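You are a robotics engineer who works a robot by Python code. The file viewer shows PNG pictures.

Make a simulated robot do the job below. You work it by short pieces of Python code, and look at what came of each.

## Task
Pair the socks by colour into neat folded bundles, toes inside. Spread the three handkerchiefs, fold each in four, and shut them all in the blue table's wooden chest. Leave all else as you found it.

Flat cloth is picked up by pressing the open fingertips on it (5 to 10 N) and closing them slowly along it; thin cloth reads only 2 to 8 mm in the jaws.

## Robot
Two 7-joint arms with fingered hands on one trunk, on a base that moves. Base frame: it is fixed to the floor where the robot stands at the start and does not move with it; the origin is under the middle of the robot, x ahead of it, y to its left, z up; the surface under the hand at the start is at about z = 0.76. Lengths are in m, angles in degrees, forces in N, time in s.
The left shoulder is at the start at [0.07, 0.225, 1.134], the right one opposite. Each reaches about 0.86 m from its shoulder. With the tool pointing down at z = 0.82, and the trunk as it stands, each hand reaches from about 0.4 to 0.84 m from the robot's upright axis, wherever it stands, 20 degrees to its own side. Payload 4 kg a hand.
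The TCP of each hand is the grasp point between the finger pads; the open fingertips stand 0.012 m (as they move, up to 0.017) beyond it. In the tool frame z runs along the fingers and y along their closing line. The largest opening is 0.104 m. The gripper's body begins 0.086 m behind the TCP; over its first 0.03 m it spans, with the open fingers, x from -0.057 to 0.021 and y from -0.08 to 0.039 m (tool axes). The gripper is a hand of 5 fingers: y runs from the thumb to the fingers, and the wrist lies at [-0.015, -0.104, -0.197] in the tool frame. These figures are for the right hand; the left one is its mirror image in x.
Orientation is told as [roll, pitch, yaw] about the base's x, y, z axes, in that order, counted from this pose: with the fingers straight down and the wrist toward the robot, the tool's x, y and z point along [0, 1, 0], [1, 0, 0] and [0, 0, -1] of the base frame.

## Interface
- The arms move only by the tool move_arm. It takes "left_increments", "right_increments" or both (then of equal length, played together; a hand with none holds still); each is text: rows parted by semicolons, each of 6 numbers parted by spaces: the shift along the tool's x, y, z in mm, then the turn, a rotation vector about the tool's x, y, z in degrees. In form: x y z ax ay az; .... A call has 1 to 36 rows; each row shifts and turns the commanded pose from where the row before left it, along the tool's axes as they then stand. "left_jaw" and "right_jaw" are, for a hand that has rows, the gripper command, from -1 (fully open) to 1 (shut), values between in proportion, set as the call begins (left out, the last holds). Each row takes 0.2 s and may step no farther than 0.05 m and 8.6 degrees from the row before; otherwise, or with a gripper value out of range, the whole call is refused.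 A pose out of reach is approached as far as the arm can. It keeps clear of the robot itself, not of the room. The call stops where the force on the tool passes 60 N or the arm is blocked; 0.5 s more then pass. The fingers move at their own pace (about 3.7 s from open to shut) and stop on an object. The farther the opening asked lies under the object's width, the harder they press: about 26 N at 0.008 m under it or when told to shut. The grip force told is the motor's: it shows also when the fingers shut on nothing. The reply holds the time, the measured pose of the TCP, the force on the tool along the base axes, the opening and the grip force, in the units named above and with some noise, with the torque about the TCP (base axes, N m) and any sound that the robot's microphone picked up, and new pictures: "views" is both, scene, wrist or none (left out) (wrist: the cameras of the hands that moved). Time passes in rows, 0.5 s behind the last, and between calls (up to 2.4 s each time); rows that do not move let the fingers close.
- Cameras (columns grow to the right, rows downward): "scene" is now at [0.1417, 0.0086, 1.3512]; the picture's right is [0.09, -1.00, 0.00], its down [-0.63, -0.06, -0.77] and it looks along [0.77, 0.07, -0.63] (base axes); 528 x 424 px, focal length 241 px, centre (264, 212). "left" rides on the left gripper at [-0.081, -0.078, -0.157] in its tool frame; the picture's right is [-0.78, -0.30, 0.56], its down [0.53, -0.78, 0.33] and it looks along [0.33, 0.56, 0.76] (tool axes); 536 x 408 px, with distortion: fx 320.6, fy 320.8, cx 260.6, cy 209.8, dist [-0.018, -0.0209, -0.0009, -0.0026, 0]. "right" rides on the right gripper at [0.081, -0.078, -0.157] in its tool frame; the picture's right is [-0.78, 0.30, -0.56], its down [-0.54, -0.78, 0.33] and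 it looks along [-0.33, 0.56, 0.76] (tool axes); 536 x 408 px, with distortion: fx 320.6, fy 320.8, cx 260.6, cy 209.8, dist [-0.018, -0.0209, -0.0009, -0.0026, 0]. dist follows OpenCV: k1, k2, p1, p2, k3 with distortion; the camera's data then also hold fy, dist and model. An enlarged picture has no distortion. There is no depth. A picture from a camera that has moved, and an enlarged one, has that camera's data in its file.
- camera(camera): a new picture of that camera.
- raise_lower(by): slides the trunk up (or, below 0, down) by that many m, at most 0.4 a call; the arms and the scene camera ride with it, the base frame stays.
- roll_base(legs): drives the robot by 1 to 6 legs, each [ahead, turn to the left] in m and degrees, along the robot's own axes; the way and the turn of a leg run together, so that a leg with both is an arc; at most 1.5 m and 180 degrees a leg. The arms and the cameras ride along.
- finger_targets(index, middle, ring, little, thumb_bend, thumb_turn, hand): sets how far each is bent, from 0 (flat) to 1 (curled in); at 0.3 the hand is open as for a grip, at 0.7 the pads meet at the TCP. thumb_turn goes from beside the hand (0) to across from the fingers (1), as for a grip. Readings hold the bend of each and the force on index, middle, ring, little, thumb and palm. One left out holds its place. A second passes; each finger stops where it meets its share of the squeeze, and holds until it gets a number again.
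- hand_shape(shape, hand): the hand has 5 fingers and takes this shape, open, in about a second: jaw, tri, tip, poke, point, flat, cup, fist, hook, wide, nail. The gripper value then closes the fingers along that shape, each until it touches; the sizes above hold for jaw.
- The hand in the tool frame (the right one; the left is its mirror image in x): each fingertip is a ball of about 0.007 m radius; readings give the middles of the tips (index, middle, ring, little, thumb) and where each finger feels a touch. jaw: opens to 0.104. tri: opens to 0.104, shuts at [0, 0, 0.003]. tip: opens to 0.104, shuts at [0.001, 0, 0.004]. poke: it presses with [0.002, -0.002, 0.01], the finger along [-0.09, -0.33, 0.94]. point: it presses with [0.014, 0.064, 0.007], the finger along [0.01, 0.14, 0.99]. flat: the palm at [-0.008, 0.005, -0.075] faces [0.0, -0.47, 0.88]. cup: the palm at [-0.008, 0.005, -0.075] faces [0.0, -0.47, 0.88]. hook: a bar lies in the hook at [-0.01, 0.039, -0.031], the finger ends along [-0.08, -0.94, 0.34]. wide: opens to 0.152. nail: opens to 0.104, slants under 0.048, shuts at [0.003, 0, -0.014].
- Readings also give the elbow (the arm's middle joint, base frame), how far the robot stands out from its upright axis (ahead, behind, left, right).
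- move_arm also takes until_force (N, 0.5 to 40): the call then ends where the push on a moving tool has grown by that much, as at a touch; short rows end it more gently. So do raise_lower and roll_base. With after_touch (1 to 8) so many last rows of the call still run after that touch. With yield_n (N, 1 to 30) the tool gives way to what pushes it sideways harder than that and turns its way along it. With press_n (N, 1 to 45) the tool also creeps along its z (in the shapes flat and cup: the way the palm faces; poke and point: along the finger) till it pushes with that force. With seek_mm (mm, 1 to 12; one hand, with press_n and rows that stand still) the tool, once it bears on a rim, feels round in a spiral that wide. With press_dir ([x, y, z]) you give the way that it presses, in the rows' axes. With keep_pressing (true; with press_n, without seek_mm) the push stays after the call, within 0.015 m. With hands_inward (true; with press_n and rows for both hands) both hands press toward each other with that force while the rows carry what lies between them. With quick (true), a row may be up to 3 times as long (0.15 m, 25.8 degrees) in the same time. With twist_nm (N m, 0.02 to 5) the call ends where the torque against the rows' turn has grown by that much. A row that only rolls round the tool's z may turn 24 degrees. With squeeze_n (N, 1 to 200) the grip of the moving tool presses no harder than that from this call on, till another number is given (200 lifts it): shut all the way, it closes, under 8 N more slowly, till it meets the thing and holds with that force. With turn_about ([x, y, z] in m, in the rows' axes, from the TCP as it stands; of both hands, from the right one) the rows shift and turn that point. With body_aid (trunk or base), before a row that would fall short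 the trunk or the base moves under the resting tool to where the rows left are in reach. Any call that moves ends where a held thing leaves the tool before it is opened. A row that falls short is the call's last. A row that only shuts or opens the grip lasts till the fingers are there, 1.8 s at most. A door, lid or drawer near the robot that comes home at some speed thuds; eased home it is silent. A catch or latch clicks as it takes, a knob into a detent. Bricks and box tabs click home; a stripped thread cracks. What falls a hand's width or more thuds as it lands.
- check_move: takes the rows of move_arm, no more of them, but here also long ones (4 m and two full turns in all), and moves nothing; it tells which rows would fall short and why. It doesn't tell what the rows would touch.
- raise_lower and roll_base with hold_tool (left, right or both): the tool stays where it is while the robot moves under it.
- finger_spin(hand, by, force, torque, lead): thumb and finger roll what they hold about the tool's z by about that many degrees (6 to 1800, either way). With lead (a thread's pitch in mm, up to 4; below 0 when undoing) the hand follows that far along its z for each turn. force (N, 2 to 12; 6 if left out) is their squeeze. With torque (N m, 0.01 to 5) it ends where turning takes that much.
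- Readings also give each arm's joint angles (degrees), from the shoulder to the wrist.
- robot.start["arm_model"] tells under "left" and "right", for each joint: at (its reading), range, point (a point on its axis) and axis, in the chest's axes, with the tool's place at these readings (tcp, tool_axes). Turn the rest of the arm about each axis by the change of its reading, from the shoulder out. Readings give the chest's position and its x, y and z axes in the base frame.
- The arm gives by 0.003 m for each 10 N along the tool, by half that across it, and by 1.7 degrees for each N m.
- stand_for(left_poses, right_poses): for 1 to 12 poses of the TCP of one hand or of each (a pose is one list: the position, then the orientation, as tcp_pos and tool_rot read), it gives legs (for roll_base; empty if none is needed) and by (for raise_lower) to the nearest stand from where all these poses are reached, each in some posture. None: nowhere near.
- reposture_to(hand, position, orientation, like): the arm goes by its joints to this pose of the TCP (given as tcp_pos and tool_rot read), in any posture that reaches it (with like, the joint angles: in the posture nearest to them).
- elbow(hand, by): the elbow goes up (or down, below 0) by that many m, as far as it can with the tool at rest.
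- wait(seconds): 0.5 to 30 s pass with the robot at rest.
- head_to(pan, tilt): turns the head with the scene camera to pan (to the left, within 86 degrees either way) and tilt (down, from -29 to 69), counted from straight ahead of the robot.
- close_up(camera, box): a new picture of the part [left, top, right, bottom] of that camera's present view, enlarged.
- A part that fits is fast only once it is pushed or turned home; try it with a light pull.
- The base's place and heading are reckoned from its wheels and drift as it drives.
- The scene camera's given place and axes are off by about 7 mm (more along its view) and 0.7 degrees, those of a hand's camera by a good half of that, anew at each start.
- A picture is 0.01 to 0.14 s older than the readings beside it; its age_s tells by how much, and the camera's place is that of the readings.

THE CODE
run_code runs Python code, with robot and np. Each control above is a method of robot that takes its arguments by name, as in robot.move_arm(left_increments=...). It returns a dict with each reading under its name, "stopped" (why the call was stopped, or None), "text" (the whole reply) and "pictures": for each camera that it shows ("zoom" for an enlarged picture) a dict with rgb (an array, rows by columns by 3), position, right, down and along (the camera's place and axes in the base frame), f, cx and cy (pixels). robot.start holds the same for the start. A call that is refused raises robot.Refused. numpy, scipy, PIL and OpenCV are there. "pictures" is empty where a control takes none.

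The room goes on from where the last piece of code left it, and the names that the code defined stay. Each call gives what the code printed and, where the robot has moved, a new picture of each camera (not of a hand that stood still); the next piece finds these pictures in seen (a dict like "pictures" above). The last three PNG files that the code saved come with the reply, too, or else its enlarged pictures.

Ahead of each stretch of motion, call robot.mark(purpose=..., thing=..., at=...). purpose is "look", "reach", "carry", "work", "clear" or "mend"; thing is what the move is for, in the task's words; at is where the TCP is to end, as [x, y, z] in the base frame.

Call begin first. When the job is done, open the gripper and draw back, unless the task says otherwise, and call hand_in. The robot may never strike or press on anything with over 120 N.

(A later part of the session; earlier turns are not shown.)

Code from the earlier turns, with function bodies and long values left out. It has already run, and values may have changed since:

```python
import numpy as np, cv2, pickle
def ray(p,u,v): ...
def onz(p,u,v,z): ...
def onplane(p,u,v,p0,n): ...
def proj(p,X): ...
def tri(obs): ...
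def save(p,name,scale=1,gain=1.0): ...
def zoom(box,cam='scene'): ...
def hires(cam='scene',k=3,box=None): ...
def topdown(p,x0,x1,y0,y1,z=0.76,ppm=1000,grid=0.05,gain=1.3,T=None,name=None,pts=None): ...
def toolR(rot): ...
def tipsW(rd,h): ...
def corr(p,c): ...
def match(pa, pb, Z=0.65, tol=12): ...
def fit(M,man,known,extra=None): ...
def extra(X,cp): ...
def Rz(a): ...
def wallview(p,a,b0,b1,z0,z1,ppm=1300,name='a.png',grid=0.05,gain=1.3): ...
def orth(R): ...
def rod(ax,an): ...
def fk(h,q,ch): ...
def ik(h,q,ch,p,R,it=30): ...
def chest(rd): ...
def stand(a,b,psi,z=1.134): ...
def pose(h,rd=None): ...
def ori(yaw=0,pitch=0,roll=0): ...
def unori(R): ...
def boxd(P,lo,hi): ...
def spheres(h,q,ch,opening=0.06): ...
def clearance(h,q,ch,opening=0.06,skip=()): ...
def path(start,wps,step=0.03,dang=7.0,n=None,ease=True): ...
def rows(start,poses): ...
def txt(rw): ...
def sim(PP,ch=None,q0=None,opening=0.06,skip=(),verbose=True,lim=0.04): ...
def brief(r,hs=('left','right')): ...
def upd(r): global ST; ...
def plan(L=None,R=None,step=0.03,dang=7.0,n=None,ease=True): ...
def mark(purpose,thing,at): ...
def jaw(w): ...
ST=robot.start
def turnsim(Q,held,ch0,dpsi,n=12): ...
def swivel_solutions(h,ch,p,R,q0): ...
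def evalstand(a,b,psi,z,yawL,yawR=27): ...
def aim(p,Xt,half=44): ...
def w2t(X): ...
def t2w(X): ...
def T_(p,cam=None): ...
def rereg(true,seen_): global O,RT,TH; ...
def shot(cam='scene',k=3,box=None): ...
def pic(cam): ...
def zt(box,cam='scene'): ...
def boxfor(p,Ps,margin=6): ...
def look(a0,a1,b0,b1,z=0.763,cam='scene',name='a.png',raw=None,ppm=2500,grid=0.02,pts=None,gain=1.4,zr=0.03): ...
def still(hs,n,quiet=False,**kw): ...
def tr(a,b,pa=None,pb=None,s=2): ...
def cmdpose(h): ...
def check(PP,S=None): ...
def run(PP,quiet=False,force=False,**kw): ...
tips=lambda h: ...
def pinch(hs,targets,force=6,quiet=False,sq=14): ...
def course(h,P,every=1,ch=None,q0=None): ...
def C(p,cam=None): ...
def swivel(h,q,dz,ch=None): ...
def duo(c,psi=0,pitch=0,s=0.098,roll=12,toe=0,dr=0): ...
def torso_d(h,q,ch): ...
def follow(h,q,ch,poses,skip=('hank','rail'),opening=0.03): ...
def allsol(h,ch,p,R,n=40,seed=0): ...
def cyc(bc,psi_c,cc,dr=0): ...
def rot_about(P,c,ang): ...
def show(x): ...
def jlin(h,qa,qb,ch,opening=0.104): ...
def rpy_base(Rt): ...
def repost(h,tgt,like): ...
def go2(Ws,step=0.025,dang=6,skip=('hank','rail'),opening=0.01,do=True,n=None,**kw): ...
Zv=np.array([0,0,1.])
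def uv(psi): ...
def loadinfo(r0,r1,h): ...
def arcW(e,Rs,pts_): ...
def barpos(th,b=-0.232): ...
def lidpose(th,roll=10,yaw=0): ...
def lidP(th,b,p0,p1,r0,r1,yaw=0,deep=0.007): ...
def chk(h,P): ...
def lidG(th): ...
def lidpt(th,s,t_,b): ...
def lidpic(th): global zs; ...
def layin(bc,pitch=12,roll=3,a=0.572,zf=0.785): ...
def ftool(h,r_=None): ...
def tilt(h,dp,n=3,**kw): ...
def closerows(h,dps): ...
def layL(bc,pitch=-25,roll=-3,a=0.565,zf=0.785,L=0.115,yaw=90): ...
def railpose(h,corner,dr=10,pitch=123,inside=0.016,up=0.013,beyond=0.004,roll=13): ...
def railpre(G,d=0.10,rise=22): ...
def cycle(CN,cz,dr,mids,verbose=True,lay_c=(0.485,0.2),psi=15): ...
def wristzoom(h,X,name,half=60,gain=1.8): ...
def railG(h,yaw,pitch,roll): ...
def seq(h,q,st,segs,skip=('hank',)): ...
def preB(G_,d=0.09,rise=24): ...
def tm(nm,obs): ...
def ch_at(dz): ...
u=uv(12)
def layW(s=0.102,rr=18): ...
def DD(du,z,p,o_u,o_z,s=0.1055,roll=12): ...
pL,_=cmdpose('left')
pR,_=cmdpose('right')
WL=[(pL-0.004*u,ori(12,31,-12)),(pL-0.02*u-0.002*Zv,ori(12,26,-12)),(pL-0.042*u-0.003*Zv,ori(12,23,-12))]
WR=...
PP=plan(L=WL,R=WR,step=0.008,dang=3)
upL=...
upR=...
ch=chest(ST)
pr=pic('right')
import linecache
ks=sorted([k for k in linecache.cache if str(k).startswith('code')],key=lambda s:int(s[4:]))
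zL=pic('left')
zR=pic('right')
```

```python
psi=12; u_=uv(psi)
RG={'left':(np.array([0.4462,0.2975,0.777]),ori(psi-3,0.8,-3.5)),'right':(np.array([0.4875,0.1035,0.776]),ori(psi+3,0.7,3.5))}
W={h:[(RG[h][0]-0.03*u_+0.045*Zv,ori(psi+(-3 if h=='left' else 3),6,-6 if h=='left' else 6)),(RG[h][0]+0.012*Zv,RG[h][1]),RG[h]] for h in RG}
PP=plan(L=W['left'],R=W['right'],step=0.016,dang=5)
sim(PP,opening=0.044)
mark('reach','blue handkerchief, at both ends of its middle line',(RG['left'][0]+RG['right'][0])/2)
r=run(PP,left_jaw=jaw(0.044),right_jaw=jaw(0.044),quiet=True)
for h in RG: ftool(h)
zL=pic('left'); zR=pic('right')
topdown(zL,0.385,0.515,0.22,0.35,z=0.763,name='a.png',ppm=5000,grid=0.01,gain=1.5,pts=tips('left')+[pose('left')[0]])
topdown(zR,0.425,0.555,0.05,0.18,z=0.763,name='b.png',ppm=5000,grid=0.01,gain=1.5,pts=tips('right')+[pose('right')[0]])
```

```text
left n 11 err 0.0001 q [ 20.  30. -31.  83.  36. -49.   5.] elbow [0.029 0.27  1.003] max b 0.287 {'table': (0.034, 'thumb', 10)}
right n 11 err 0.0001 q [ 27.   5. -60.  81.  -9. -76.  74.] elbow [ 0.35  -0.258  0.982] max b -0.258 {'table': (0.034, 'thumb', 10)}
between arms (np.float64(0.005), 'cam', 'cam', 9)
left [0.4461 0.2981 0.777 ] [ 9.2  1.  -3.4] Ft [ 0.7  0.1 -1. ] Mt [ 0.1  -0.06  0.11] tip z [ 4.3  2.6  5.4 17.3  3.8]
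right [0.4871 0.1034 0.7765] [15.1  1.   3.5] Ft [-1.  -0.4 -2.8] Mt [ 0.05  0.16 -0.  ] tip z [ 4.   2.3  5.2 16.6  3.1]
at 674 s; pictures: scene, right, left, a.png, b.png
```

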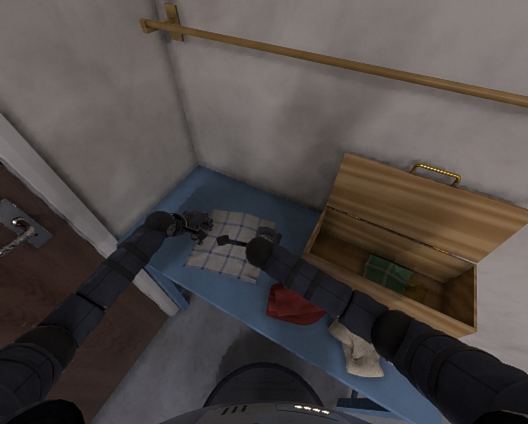

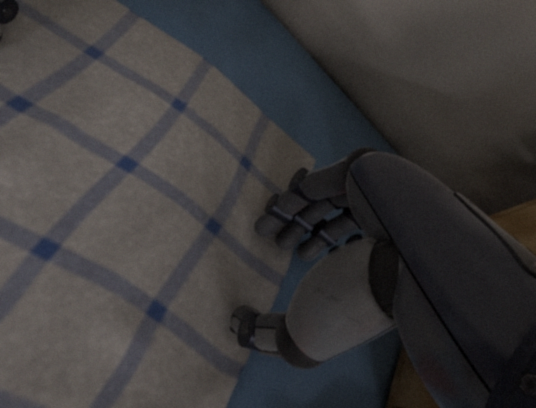

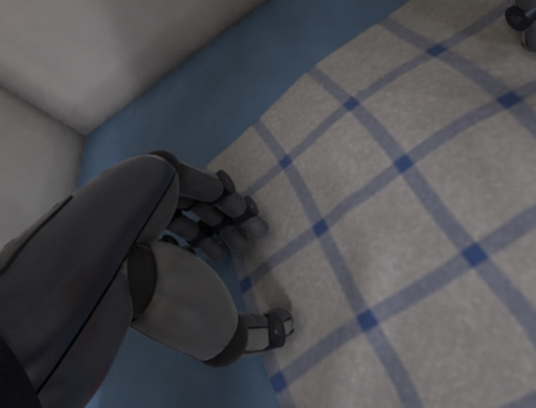

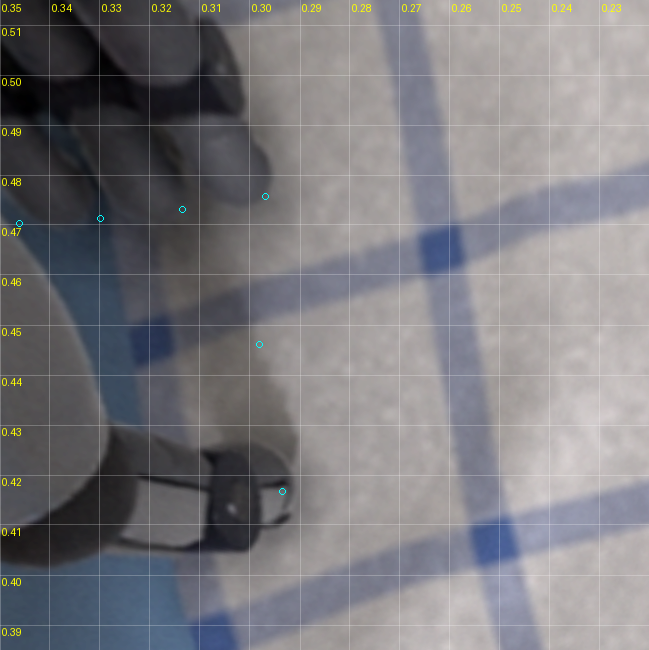

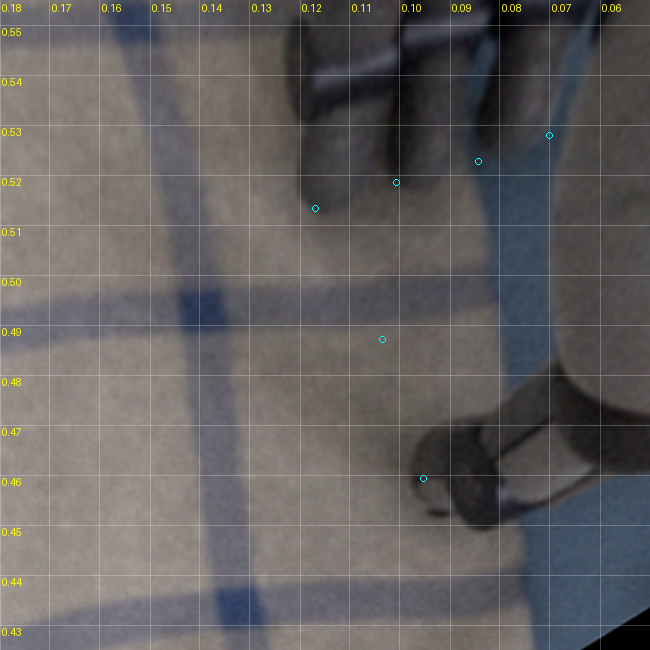

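```python
mark('work','blue handkerchief',[0.469,0.2,0.772])
W={'left':[(RG['left'][0]+0.002*u_-0.003*Zv,RG['left'][1])],'right':[(RG['right'][0]+0.003*u_-0.003*Zv,RG['right'][1])]}
run(W,quiet=True)
for h in RG: ftool(h)
r=still(['left','right'],5,press_n=10,quiet=True)
for h in RG: ftool(h); print(ST[h+'_finger forces'])
```

```text
left [0.4488 0.2984 0.7736] [ 8.7  0.5 -3.6] Ft [ 0.5 -0.8 -0.8] Mt [-0.05 -0.1   0.09] tip z [ 0.6 -1.1  1.6 13.5  0.6]
right [0.4898 0.104  0.773 ] [15.1  0.3  3.9] Ft [-1.4  0.1 -0.9] Mt [ 0.02  0.2  -0.11] tip z [ 0.2 -1.6  1.2 12.5 -0. ]
left [0.4492 0.298  0.7721] [ 8.7  0.7 -3.4] Ft [ 0.8 -0.8 -9.7] Mt [ 0.18 -0.03  0.04] tip z [-0.8 -2.5  0.3 12.2 -1.8]
[0.1, 0.0, 0.0, 0.1, 0.0, 0.0]
right [0.4904 0.105  0.7711] [15.1  0.6  4. ] Ft [-2.8  0.6 -9.9] Mt [-0.03  0.04 -0.13] tip z [-1.6 -3.4 -0.6 10.7 -2.2]
[0.1, 0.0, 0.0, 0.1, 0.1, 0.1]
at 676 s; pictures: scene, right, left
```

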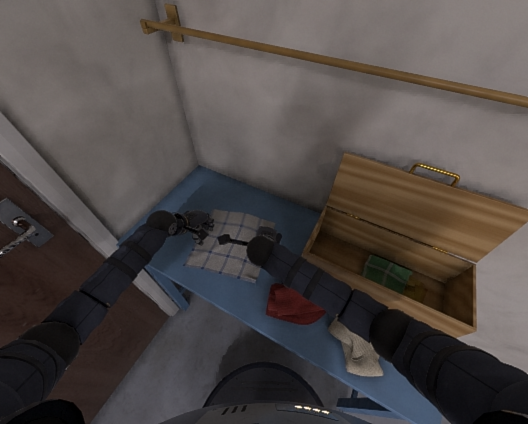

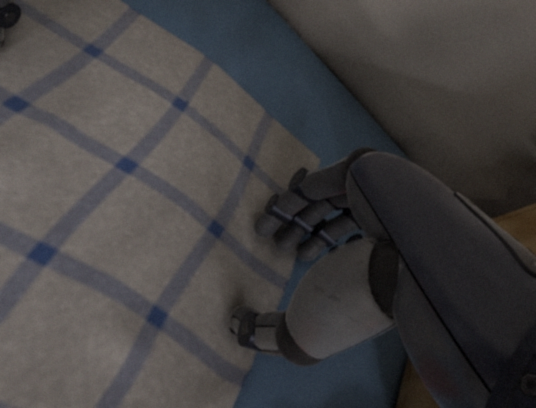

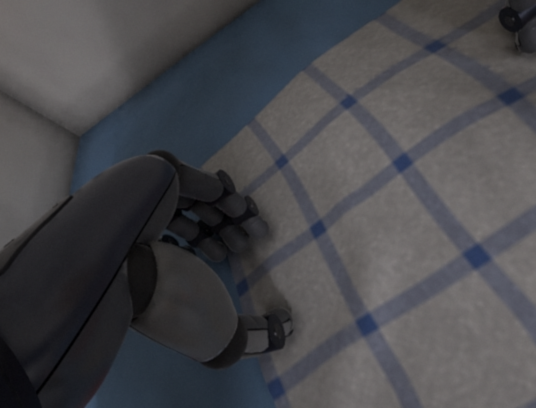

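```python
r=upd(robot.move_arm(left_increments=closerows('left',[-0.4,0,0]),right_increments=closerows('right',[0,0,0]),press_n=10))
for h in RG: ftool(h)
```

```text
left [0.4496 0.2984 0.7722] [ 8.7  0.7 -3.3] Ft [  1.  -1. -11.] Mt [ 0.16 -0.    0.05] tip z [-0.7 -2.3  0.5 12.4 -1.5]
right [0.4903 0.1047 0.7711] [15.1  0.8  3.9] Ft [-2.9  0.2 -9.7] Mt [-0.05  0.08 -0.13] tip z [-1.5 -3.2 -0.5 10.8 -2.8]
at 677 s; pictures: scene
```

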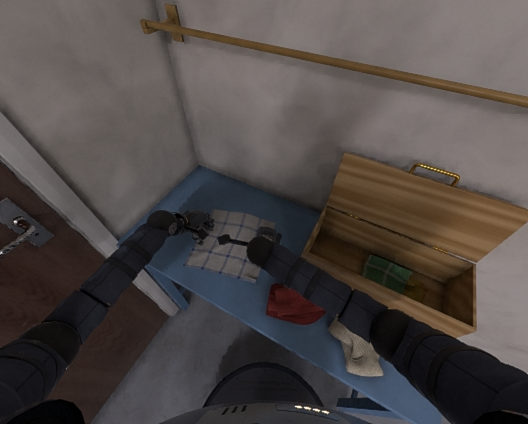

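```python
r=upd(robot.move_arm(left_increments=closerows('left',[-0.4,0,0]),right_increments=closerows('right',[0,0,0]),press_n=10))
for h in RG: ftool(h)
```

```text
left [0.4497 0.2977 0.772 ] [ 8.7  0.6 -3.3] Ft [-0.4 -1.3 -8.8] Mt [-0.1   0.1   0.02] tip z [-1.  -2.5  0.2 12.1 -1.1]
right [0.4901 0.1051 0.7712] [15.1  1.   4. ] Ft [ -1.1  -1.1 -10.2] Mt [-0.3  -0.07 -0.01] tip z [-1.3 -3.  -0.3 11.  -2. ]
at 678 s; pictures: scene
```

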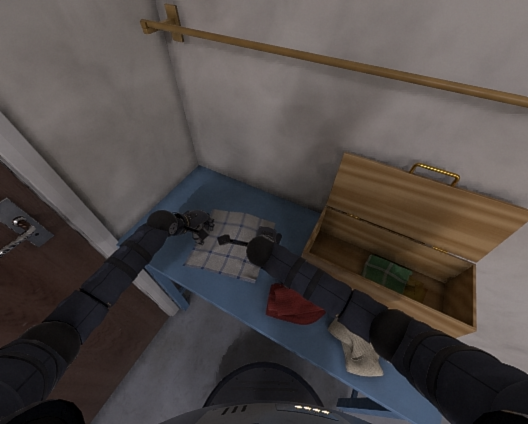

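```python
dps=[0.05,0.05,0.05,0.06,0.08,0.08,0.08,0.06,0,0]
r=upd(robot.move_arm(left_increments=closerows('left',dps),right_increments=closerows('right',dps),press_n=10,left_jaw=1,right_jaw=1,squeeze_n=11)); brief(r)
for h in RG: print(ST[h+'_fingertips'])
zs=look(0.30,0.64,0.04,0.39,z=0.763,name='c.png',ppm=2500)
zL=wristzoom('left',pose('left')[0],'a.png',130,1.8); zR=wristzoom('right',pose('right')[0],'b.png',130,1.8)
```

```text
t 682.5 stopped None {'left_mean force': [-1.69, -0.78, 9.31], 'right_mean force': [-1.11, -2.33, 10.06]}
  left [0.4491 0.2973 0.7719] [ 8.8  0.6 -3.3] F [-1.5, -0.3, 9.9] w 0.0 g 11.0 [0.1, 0.1, 0.1, 0.1, 0.0, 0.0] elb [0.036 0.268 1.003] q [21.0, 28.9, -31.5, 80.3, 35.8, -48.5, 4.1]
  right [0.4884 0.1055 0.7711] [14.9  1.   3.9] F [-0.9, -2.2, 9.8] w 0.0 g 11.1 [0.0, 0.0, 0.1, 0.0, 0.3, 0.1] elb [ 0.348 -0.256  0.982] q [27.3, 4.3, -59.7, 78.8, -9.5, -73.8, 74.7]
[[-0.0063, -0.0017, 0.002], [0.0108, -0.0006, 0.0031], [0.0278, 0.0001, 0.0004], [0.0439, 0.0015, -0.0119], [0.0002, -0.0163, 0.0032]]
[[0.0066, 0.0039, 0.0043], [-0.0112, 0.0036, 0.0026], [-0.0279, -0.0006, 0.0007], [-0.0434, 0.0018, -0.0119], [0.0015, -0.0101, 0.0028]]
at 683 s; pictures: scene, right, left, c.png, a.png, b.png
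```

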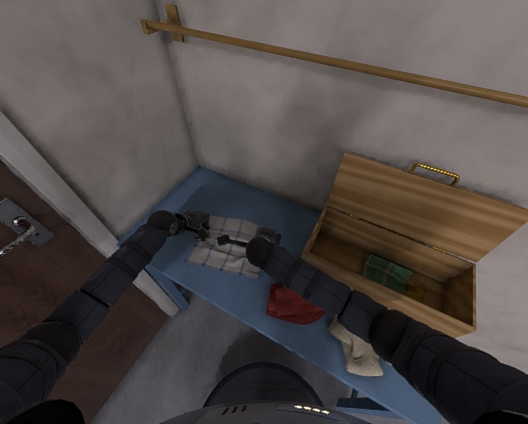

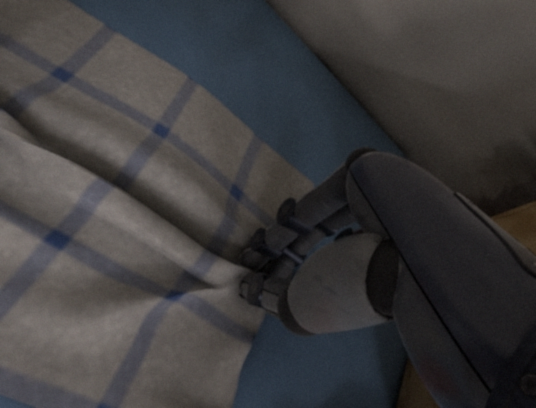

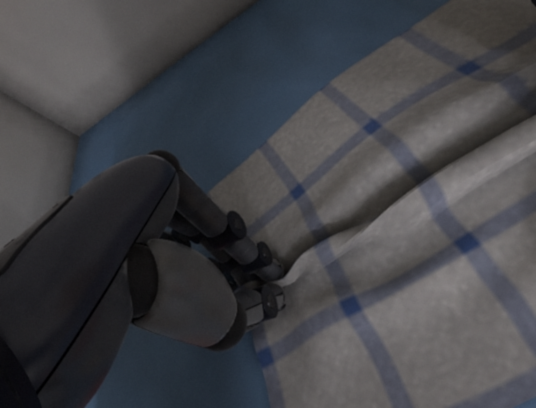

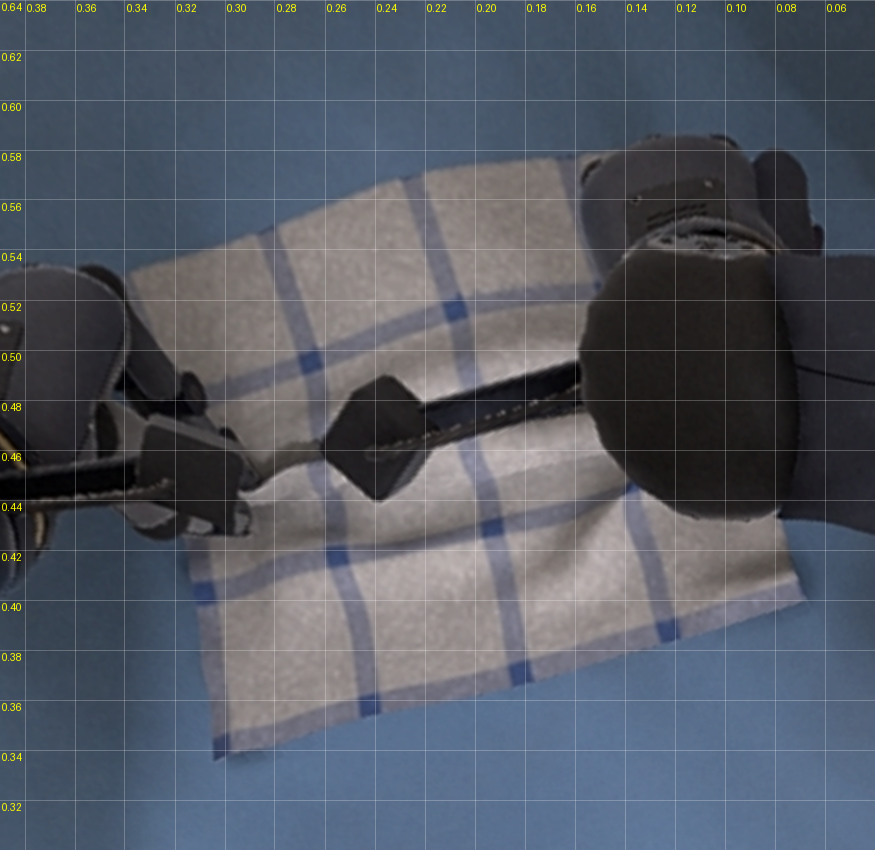

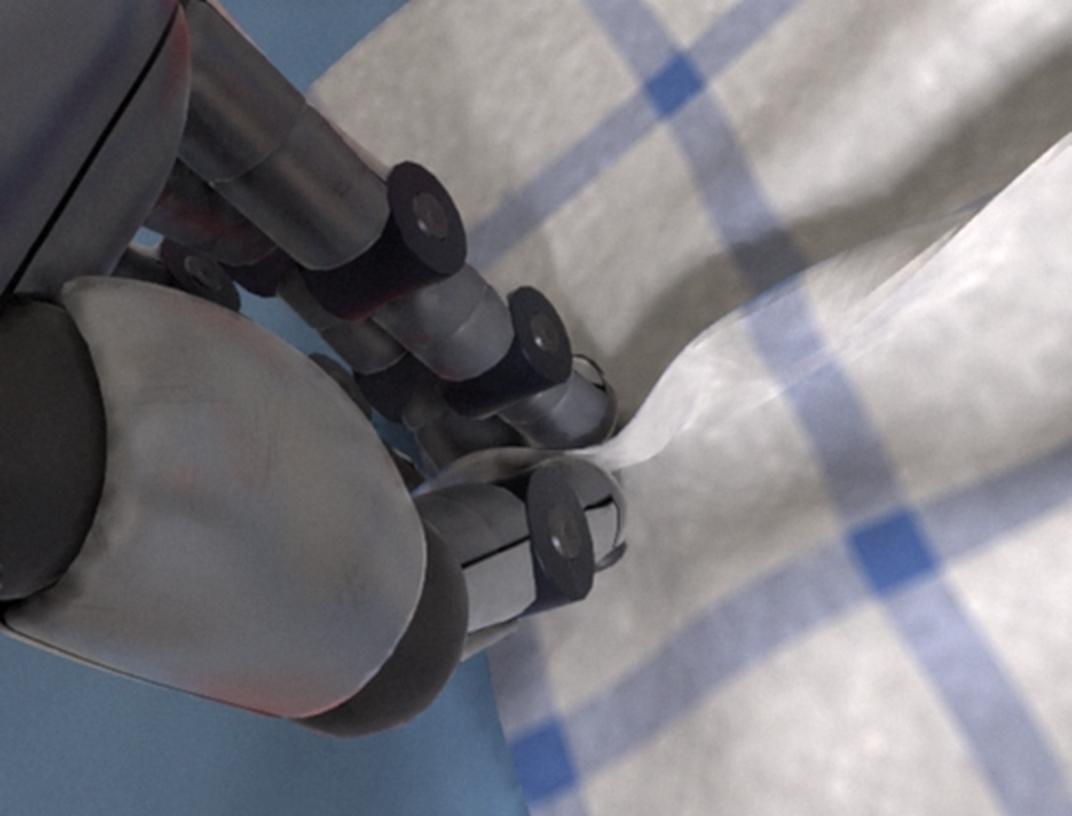

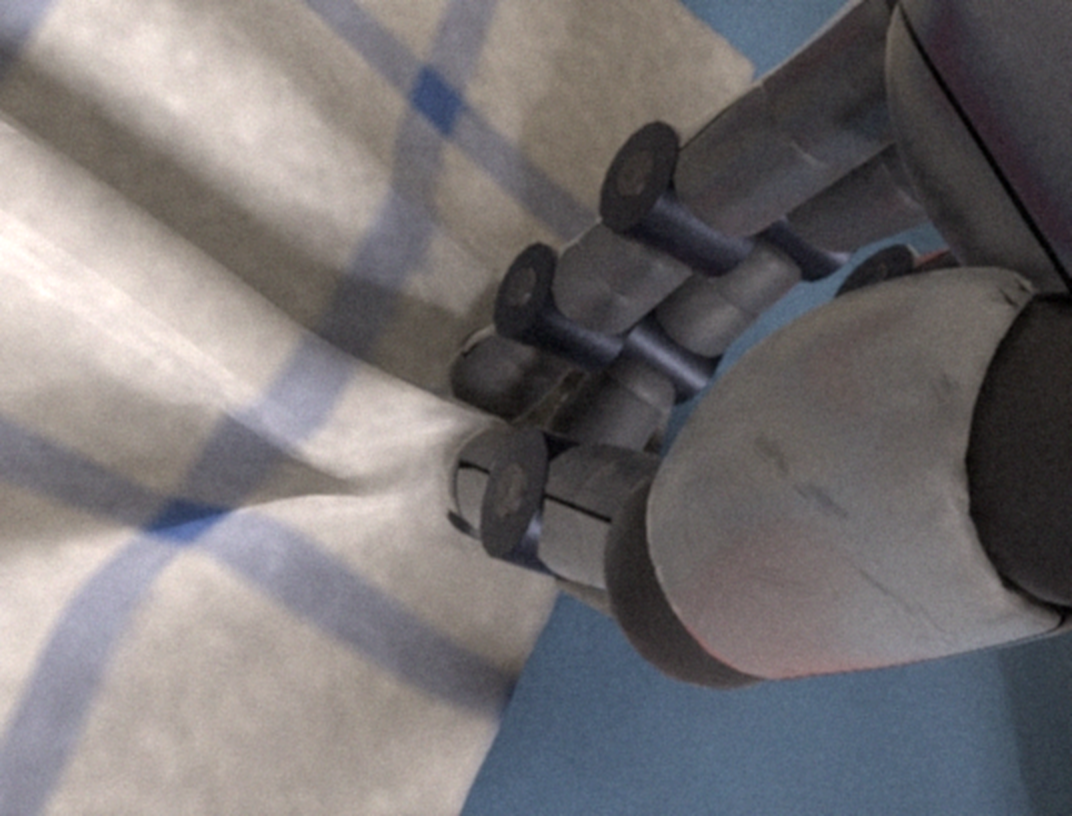

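```python
PP={h:[(pose(h)[0]+z*Zv,pose(h)[1]) for z in(0.001,0.004,0.011,0.021,0.033,0.045)] for h in RG}
r=run(PP)
for h in RG: print(ST[h+'_fingertips'])
zs=look(0.30,0.64,0.04,0.39,z=0.763,name=None,raw='c.png',ppm=2500)
zL=pic('left'); zR=pic('right'); save(zL,'a.png',2,1.7); save(zR,'b.png',2,1.7)
```

```text
t 684.2 stopped None {}
  left [0.4492 0.2979 0.8177] [ 8.8  0.3 -3.4] F [-1.5, -0.4, -3.3] w 0.0 g 11.3 [0.0, 0.0, 0.0, 0.1, 0.1, 0.0] elb [0.031 0.281 1.012] q [21.8, 31.5, -30.0, 88.3, 36.3, -55.8, 7.4]
  right [0.4876 0.1053 0.817 ] [14.8  0.9  3.5] F [0.1, -2.6, -1.1] w 0.0 g 10.8 [0.1, 0.1, 0.0, 0.0, 0.0, 0.0] elb [ 0.355 -0.256  0.985] q [28.2, 4.9, -57.8, 86.9, -8.1, -81.9, 71.3]
[[-0.0065, -0.0006, 0.0025], [0.0114, -0.0007, 0.0039], [0.0278, 0.0001, 0.0004], [0.0439, 0.0015, -0.0119], [0.0001, -0.0151, 0.0032]]
[[0.0067, 0.0029, 0.0039], [-0.0109, 0.0038, 0.0046], [-0.0279, -0.0006, 0.0007], [-0.0434, 0.0018, -0.0119], [0.0015, -0.0101, 0.0028]]
at 684 s; pictures: scene, right, left, c.png, a.png, b.png
```

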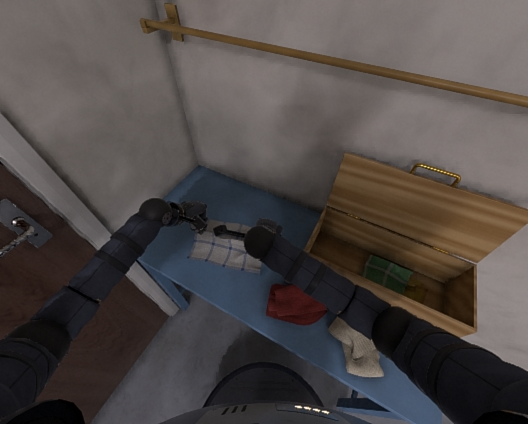

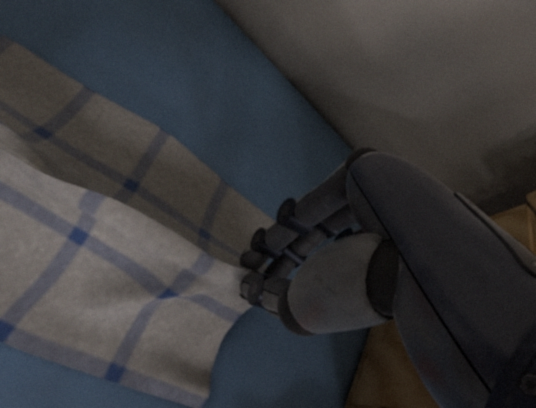

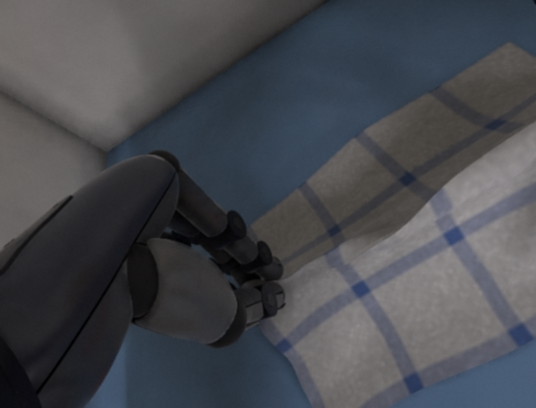

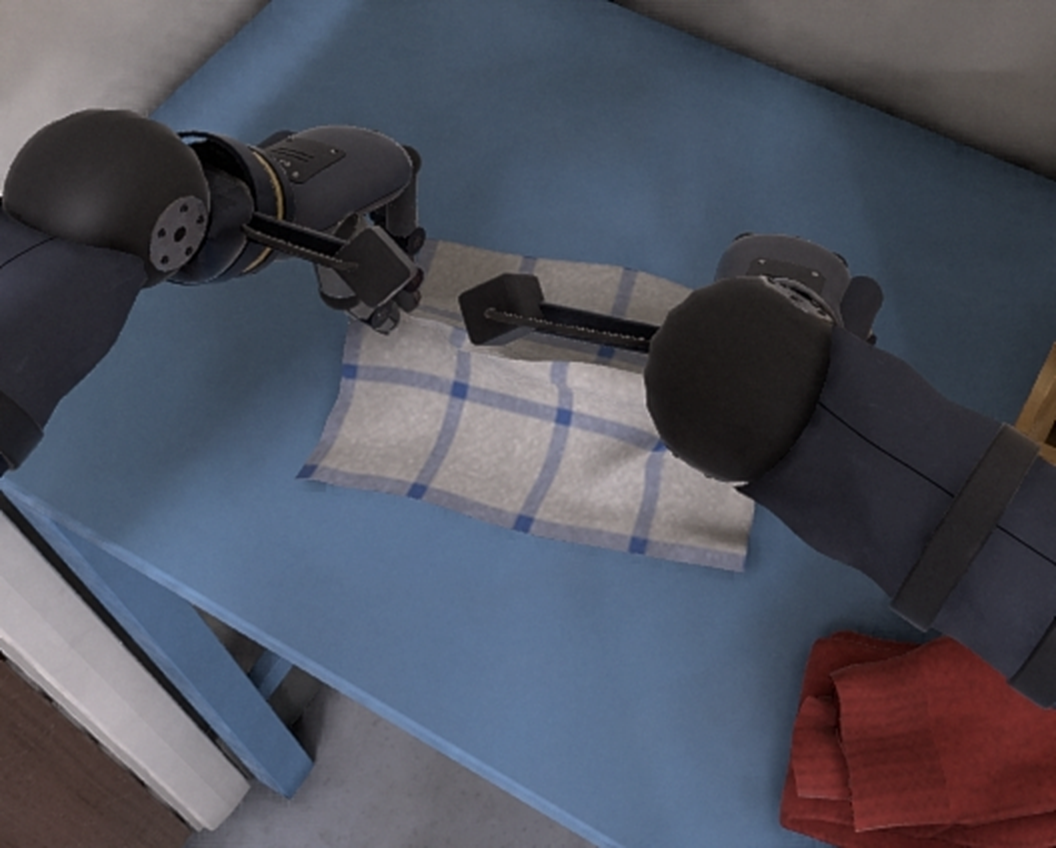

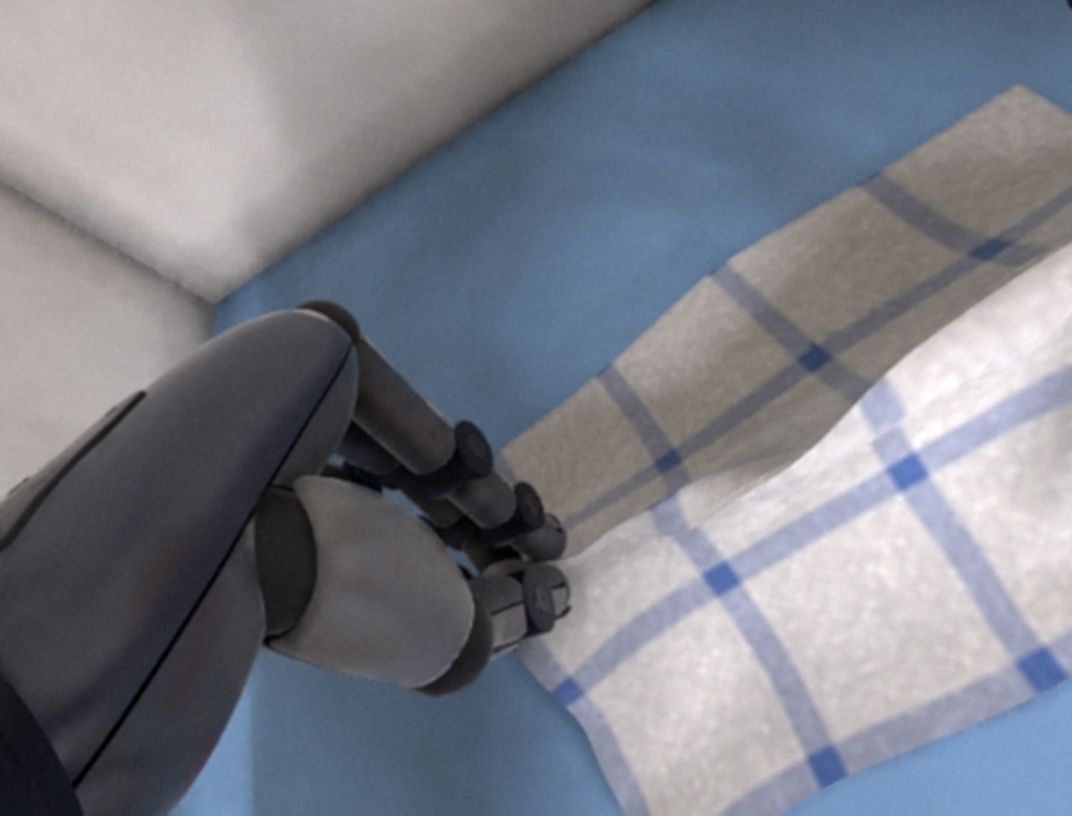

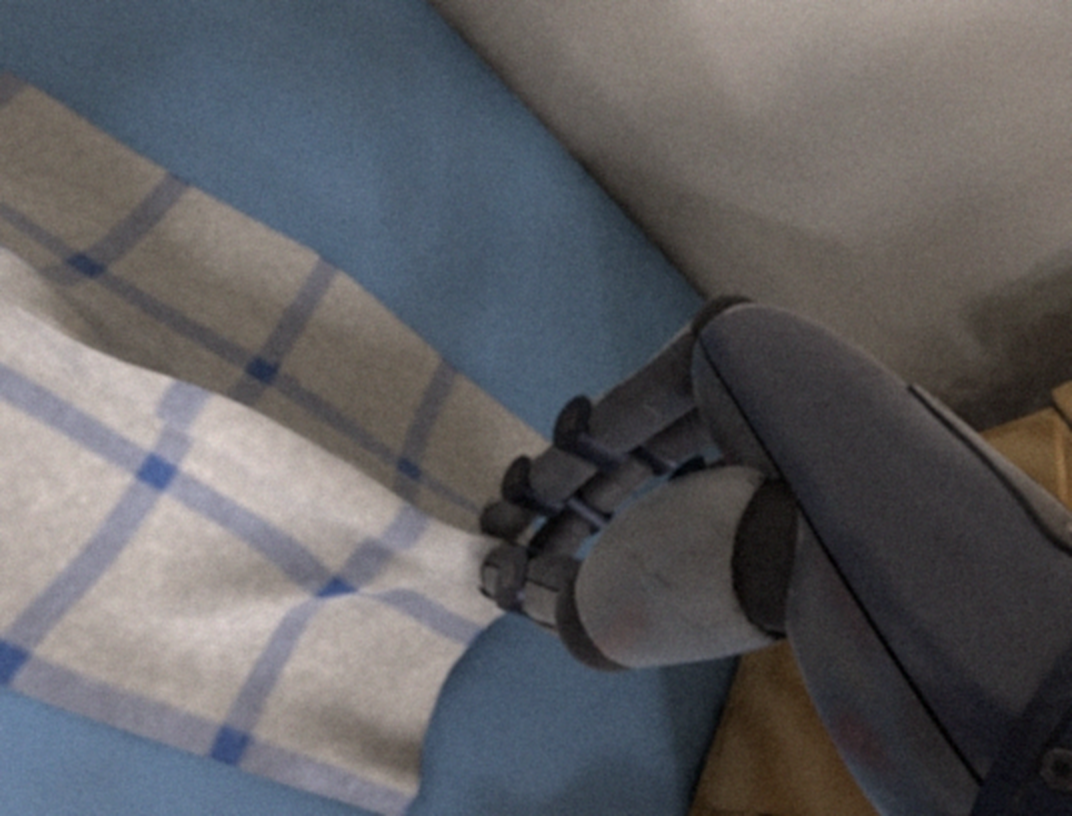

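```python
nLe=tm('near1/4 x left edge',[(zs,(349,372)),(zL,(568,692))])
nL=tm('near1/4 x left',[(zs,(460,389)),(zL,(720,578))])
nM=tm('near1/4 x mid',[(zs,(565,416)),(zL,(906,470)),(zR,(156,471))])
nR=tm('near1/4 x right',[(zs,(660,447)),(zR,(336,588))])
fL=tm('far3/4 x left',[(zL,(668,461)),(zR,(85,265))])
fM=tm('far3/4 x mid',[(zs,(606,354)),(zL,(815,357)),(zR,(263,371))])
fR=tm('far3/4 x right',[(zL,(990,248)),(zR,(408,467))])
cM=tm('crest x mid',[(zs,(560,363)),(zL,(875,388)),(zR,(187,385))])
for h in RG:
    T=tips(h); g=(T[0]+T[1])/4+T[4]/2; print(h,g.round(4))
    for nm,X in (('nLe',nLe),('nL',nL),('fL',fL),('nR',nR),('fR',fR)):
        d=X-g
        if abs(d@uv(psi+90))<0.07: print('  ',nm,round(float(np.hypot(d@u_,d[2])),4),round(float(d@uv(psi+90)),4))
zL2=wristzoom('left',pose('left')[0],'a.png',70,1.8); zR2=wristzoom('right',pose('right')[0],'b.png',70,1.8)
```

```text
near1/4 x left edge [0.4117 0.3137 0.7759] [0.0003 0.0003]
near1/4 x left [0.4335 0.2561 0.7716] [0.0004 0.0004]
near1/4 x mid [0.4449 0.1945 0.7758] [0.0006 0.0006 0.0011]
near1/4 x right [0.4469 0.1346 0.7933] [0.0006 0.0006]
far3/4 x left [0.4809 0.2628 0.7624] [0.0004 0.0004]
far3/4 x mid [0.4975 0.2021 0.7604] [0.001 0.001 0.001]
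far3/4 x right [0.5086 0.1402 0.7624] [0.0005 0.0005]
crest x mid [0.4526 0.197  0.8187] [0.0004 0.001  0.0006]
left [0.4412 0.2978 0.8144]
   nLe 0.0462 0.0217
   nL 0.0457 -0.0392
   fL 0.0608 -0.0425
right [0.4844 0.1044 0.8134]
   nR 0.0365 0.0374
   fR 0.0597 0.03
at 684 s; pictures: a.png, b.png
```

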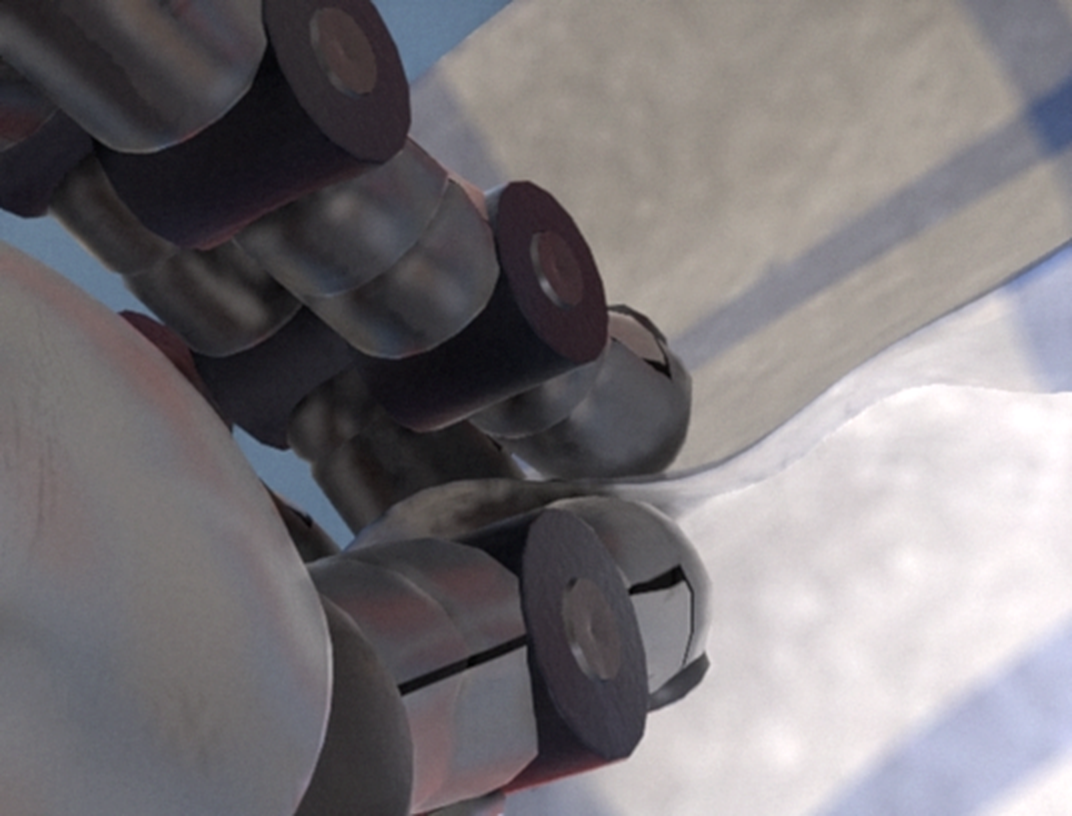

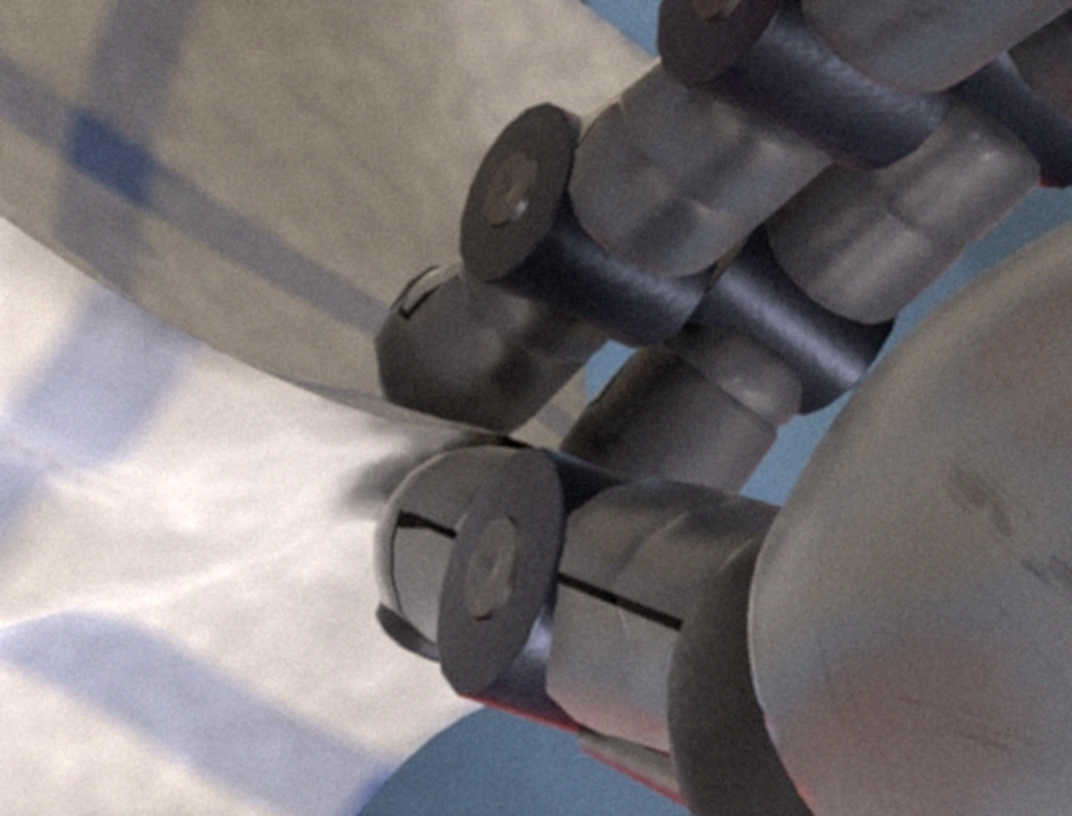

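```python
c0=(pose('left')[0]+pose('right')[0])/2*[1,1,0]; dd=pose('left')[0]-pose('right')[0]; sp=np.linalg.norm(dd)/2+0.0015; psi=float(np.degrees(np.arctan2(-dd[0],dd[1]))); u_=uv(psi); print(c0,sp,psi)
WsA=[duo(c0-0.015*u_+0.858*Zv,psi,-1,sp,5.5,3),duo(c0-0.05*u_+0.89*Zv,psi,-4,sp,8,3),duo(c0-0.066*u_+0.897*Zv,psi,-5,sp,8,3)]
WsB=[duo(c0-0.064*u_+0.872*Zv,psi,-9,sp,8,3),duo(c0-0.01*u_+0.83*Zv,psi,-17.5,sp,8,3),duo(c0+0.06*u_+0.786*Zv,psi,-26,sp,8,3)]
PP,Q=go2(WsA+WsB,step=0.018,dang=5,skip=(),do=False)
for h in PP: print(h,show(follow(h,np.radians(ST[h+'_joint angles']),chest(ST),PP[h],skip=())))
print(check(PP))
mark('work','fold the blue handkerchief in two',c0+0.06*u_+0.786*Zv)
r=go2(WsA,step=0.016,dang=5,skip=())
zs=look(0.34,0.50,0.04,0.36,z=0.763,name=None,raw='c.png',zr=0.15)
zL=pic('left'); zR=pic('right'); save(zL,'a.png',2,1.7); save(zR,'b.png',2,1.7)
```

```text
[0.4684 0.2016 0.    ] 0.09968119728339025 11.29764407668722
left n 17 err 0.0002 q [ 52.  12. -38.  33.  45. -68.  -8.] elbow [0.21  0.249 1.084] max b 0.313 {'table': (0.037, 'fing', 16)}
right n 17 err 0.0002 q [ 41.  -2. -42.  54.  21. -76.  52.] elbow [ 0.392 -0.195  1.033] max b -0.195 {'table': (0.037, 'fing', 16)}
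between arms (np.float64(0.006), 'cam', 'cam', 0)
left ({'err': 0.0002, 'margin': 31, 'jm': (4, 16), 'cl': (0.108, 'handle', 'fore', 6), 'torso': 0.147}, array([ 52.,  12., -38.,  33.,  45., -68.,  -8.]))
right ({'err': 0.0002, 'margin': 16, 'jm': (6, 6), 'cl': (0.072, 'cfront', 'fing', 7), 'torso': 0.095}, array([ 41.,  -2., -42.,  54.,  21., -76.,  52.]))
True
left n 8 err 0.0001 q [ 19.  42. -24. 106.  47. -71.  14.] elbow [-0.013  0.314  1.039] max b 0.314 {}
right n 8 err 0.0001 q [ 26.   4. -55. 106.  -3. -99.  70.] elbow [ 0.345 -0.259  0.98 ] max b -0.256 {}
between arms (np.float64(0.006), 'cam', 'cam', 0)
t 686.3 stopped None {}
  left [0.3842 0.2868 0.897 ] [ 8.4 -5.2 -8.3] F [1.5, 0.7, -2.2] w 0.0 g 10.7 [0.1, 0.1, 0.0, 0.1, 0.1, 0.1] elb [-0.013  0.314  1.039] q [18.9, 41.8, -23.9, 106.4, 47.6, -71.0, 13.7]
  right [0.4225 0.0911 0.8974] [14.3 -4.9  8.2] F [1.7, -2.3, -1.0] w 0.0 g 10.9 [0.0, 0.0, 0.0, 0.1, 0.0, 0.0] elb [ 0.344 -0.259  0.979] q [26.0, 4.5, -55.2, 106.5, -3.5, -99.1, 70.4]
at 688 s; pictures: scene, right, left, c.png, a.png, b.png
```

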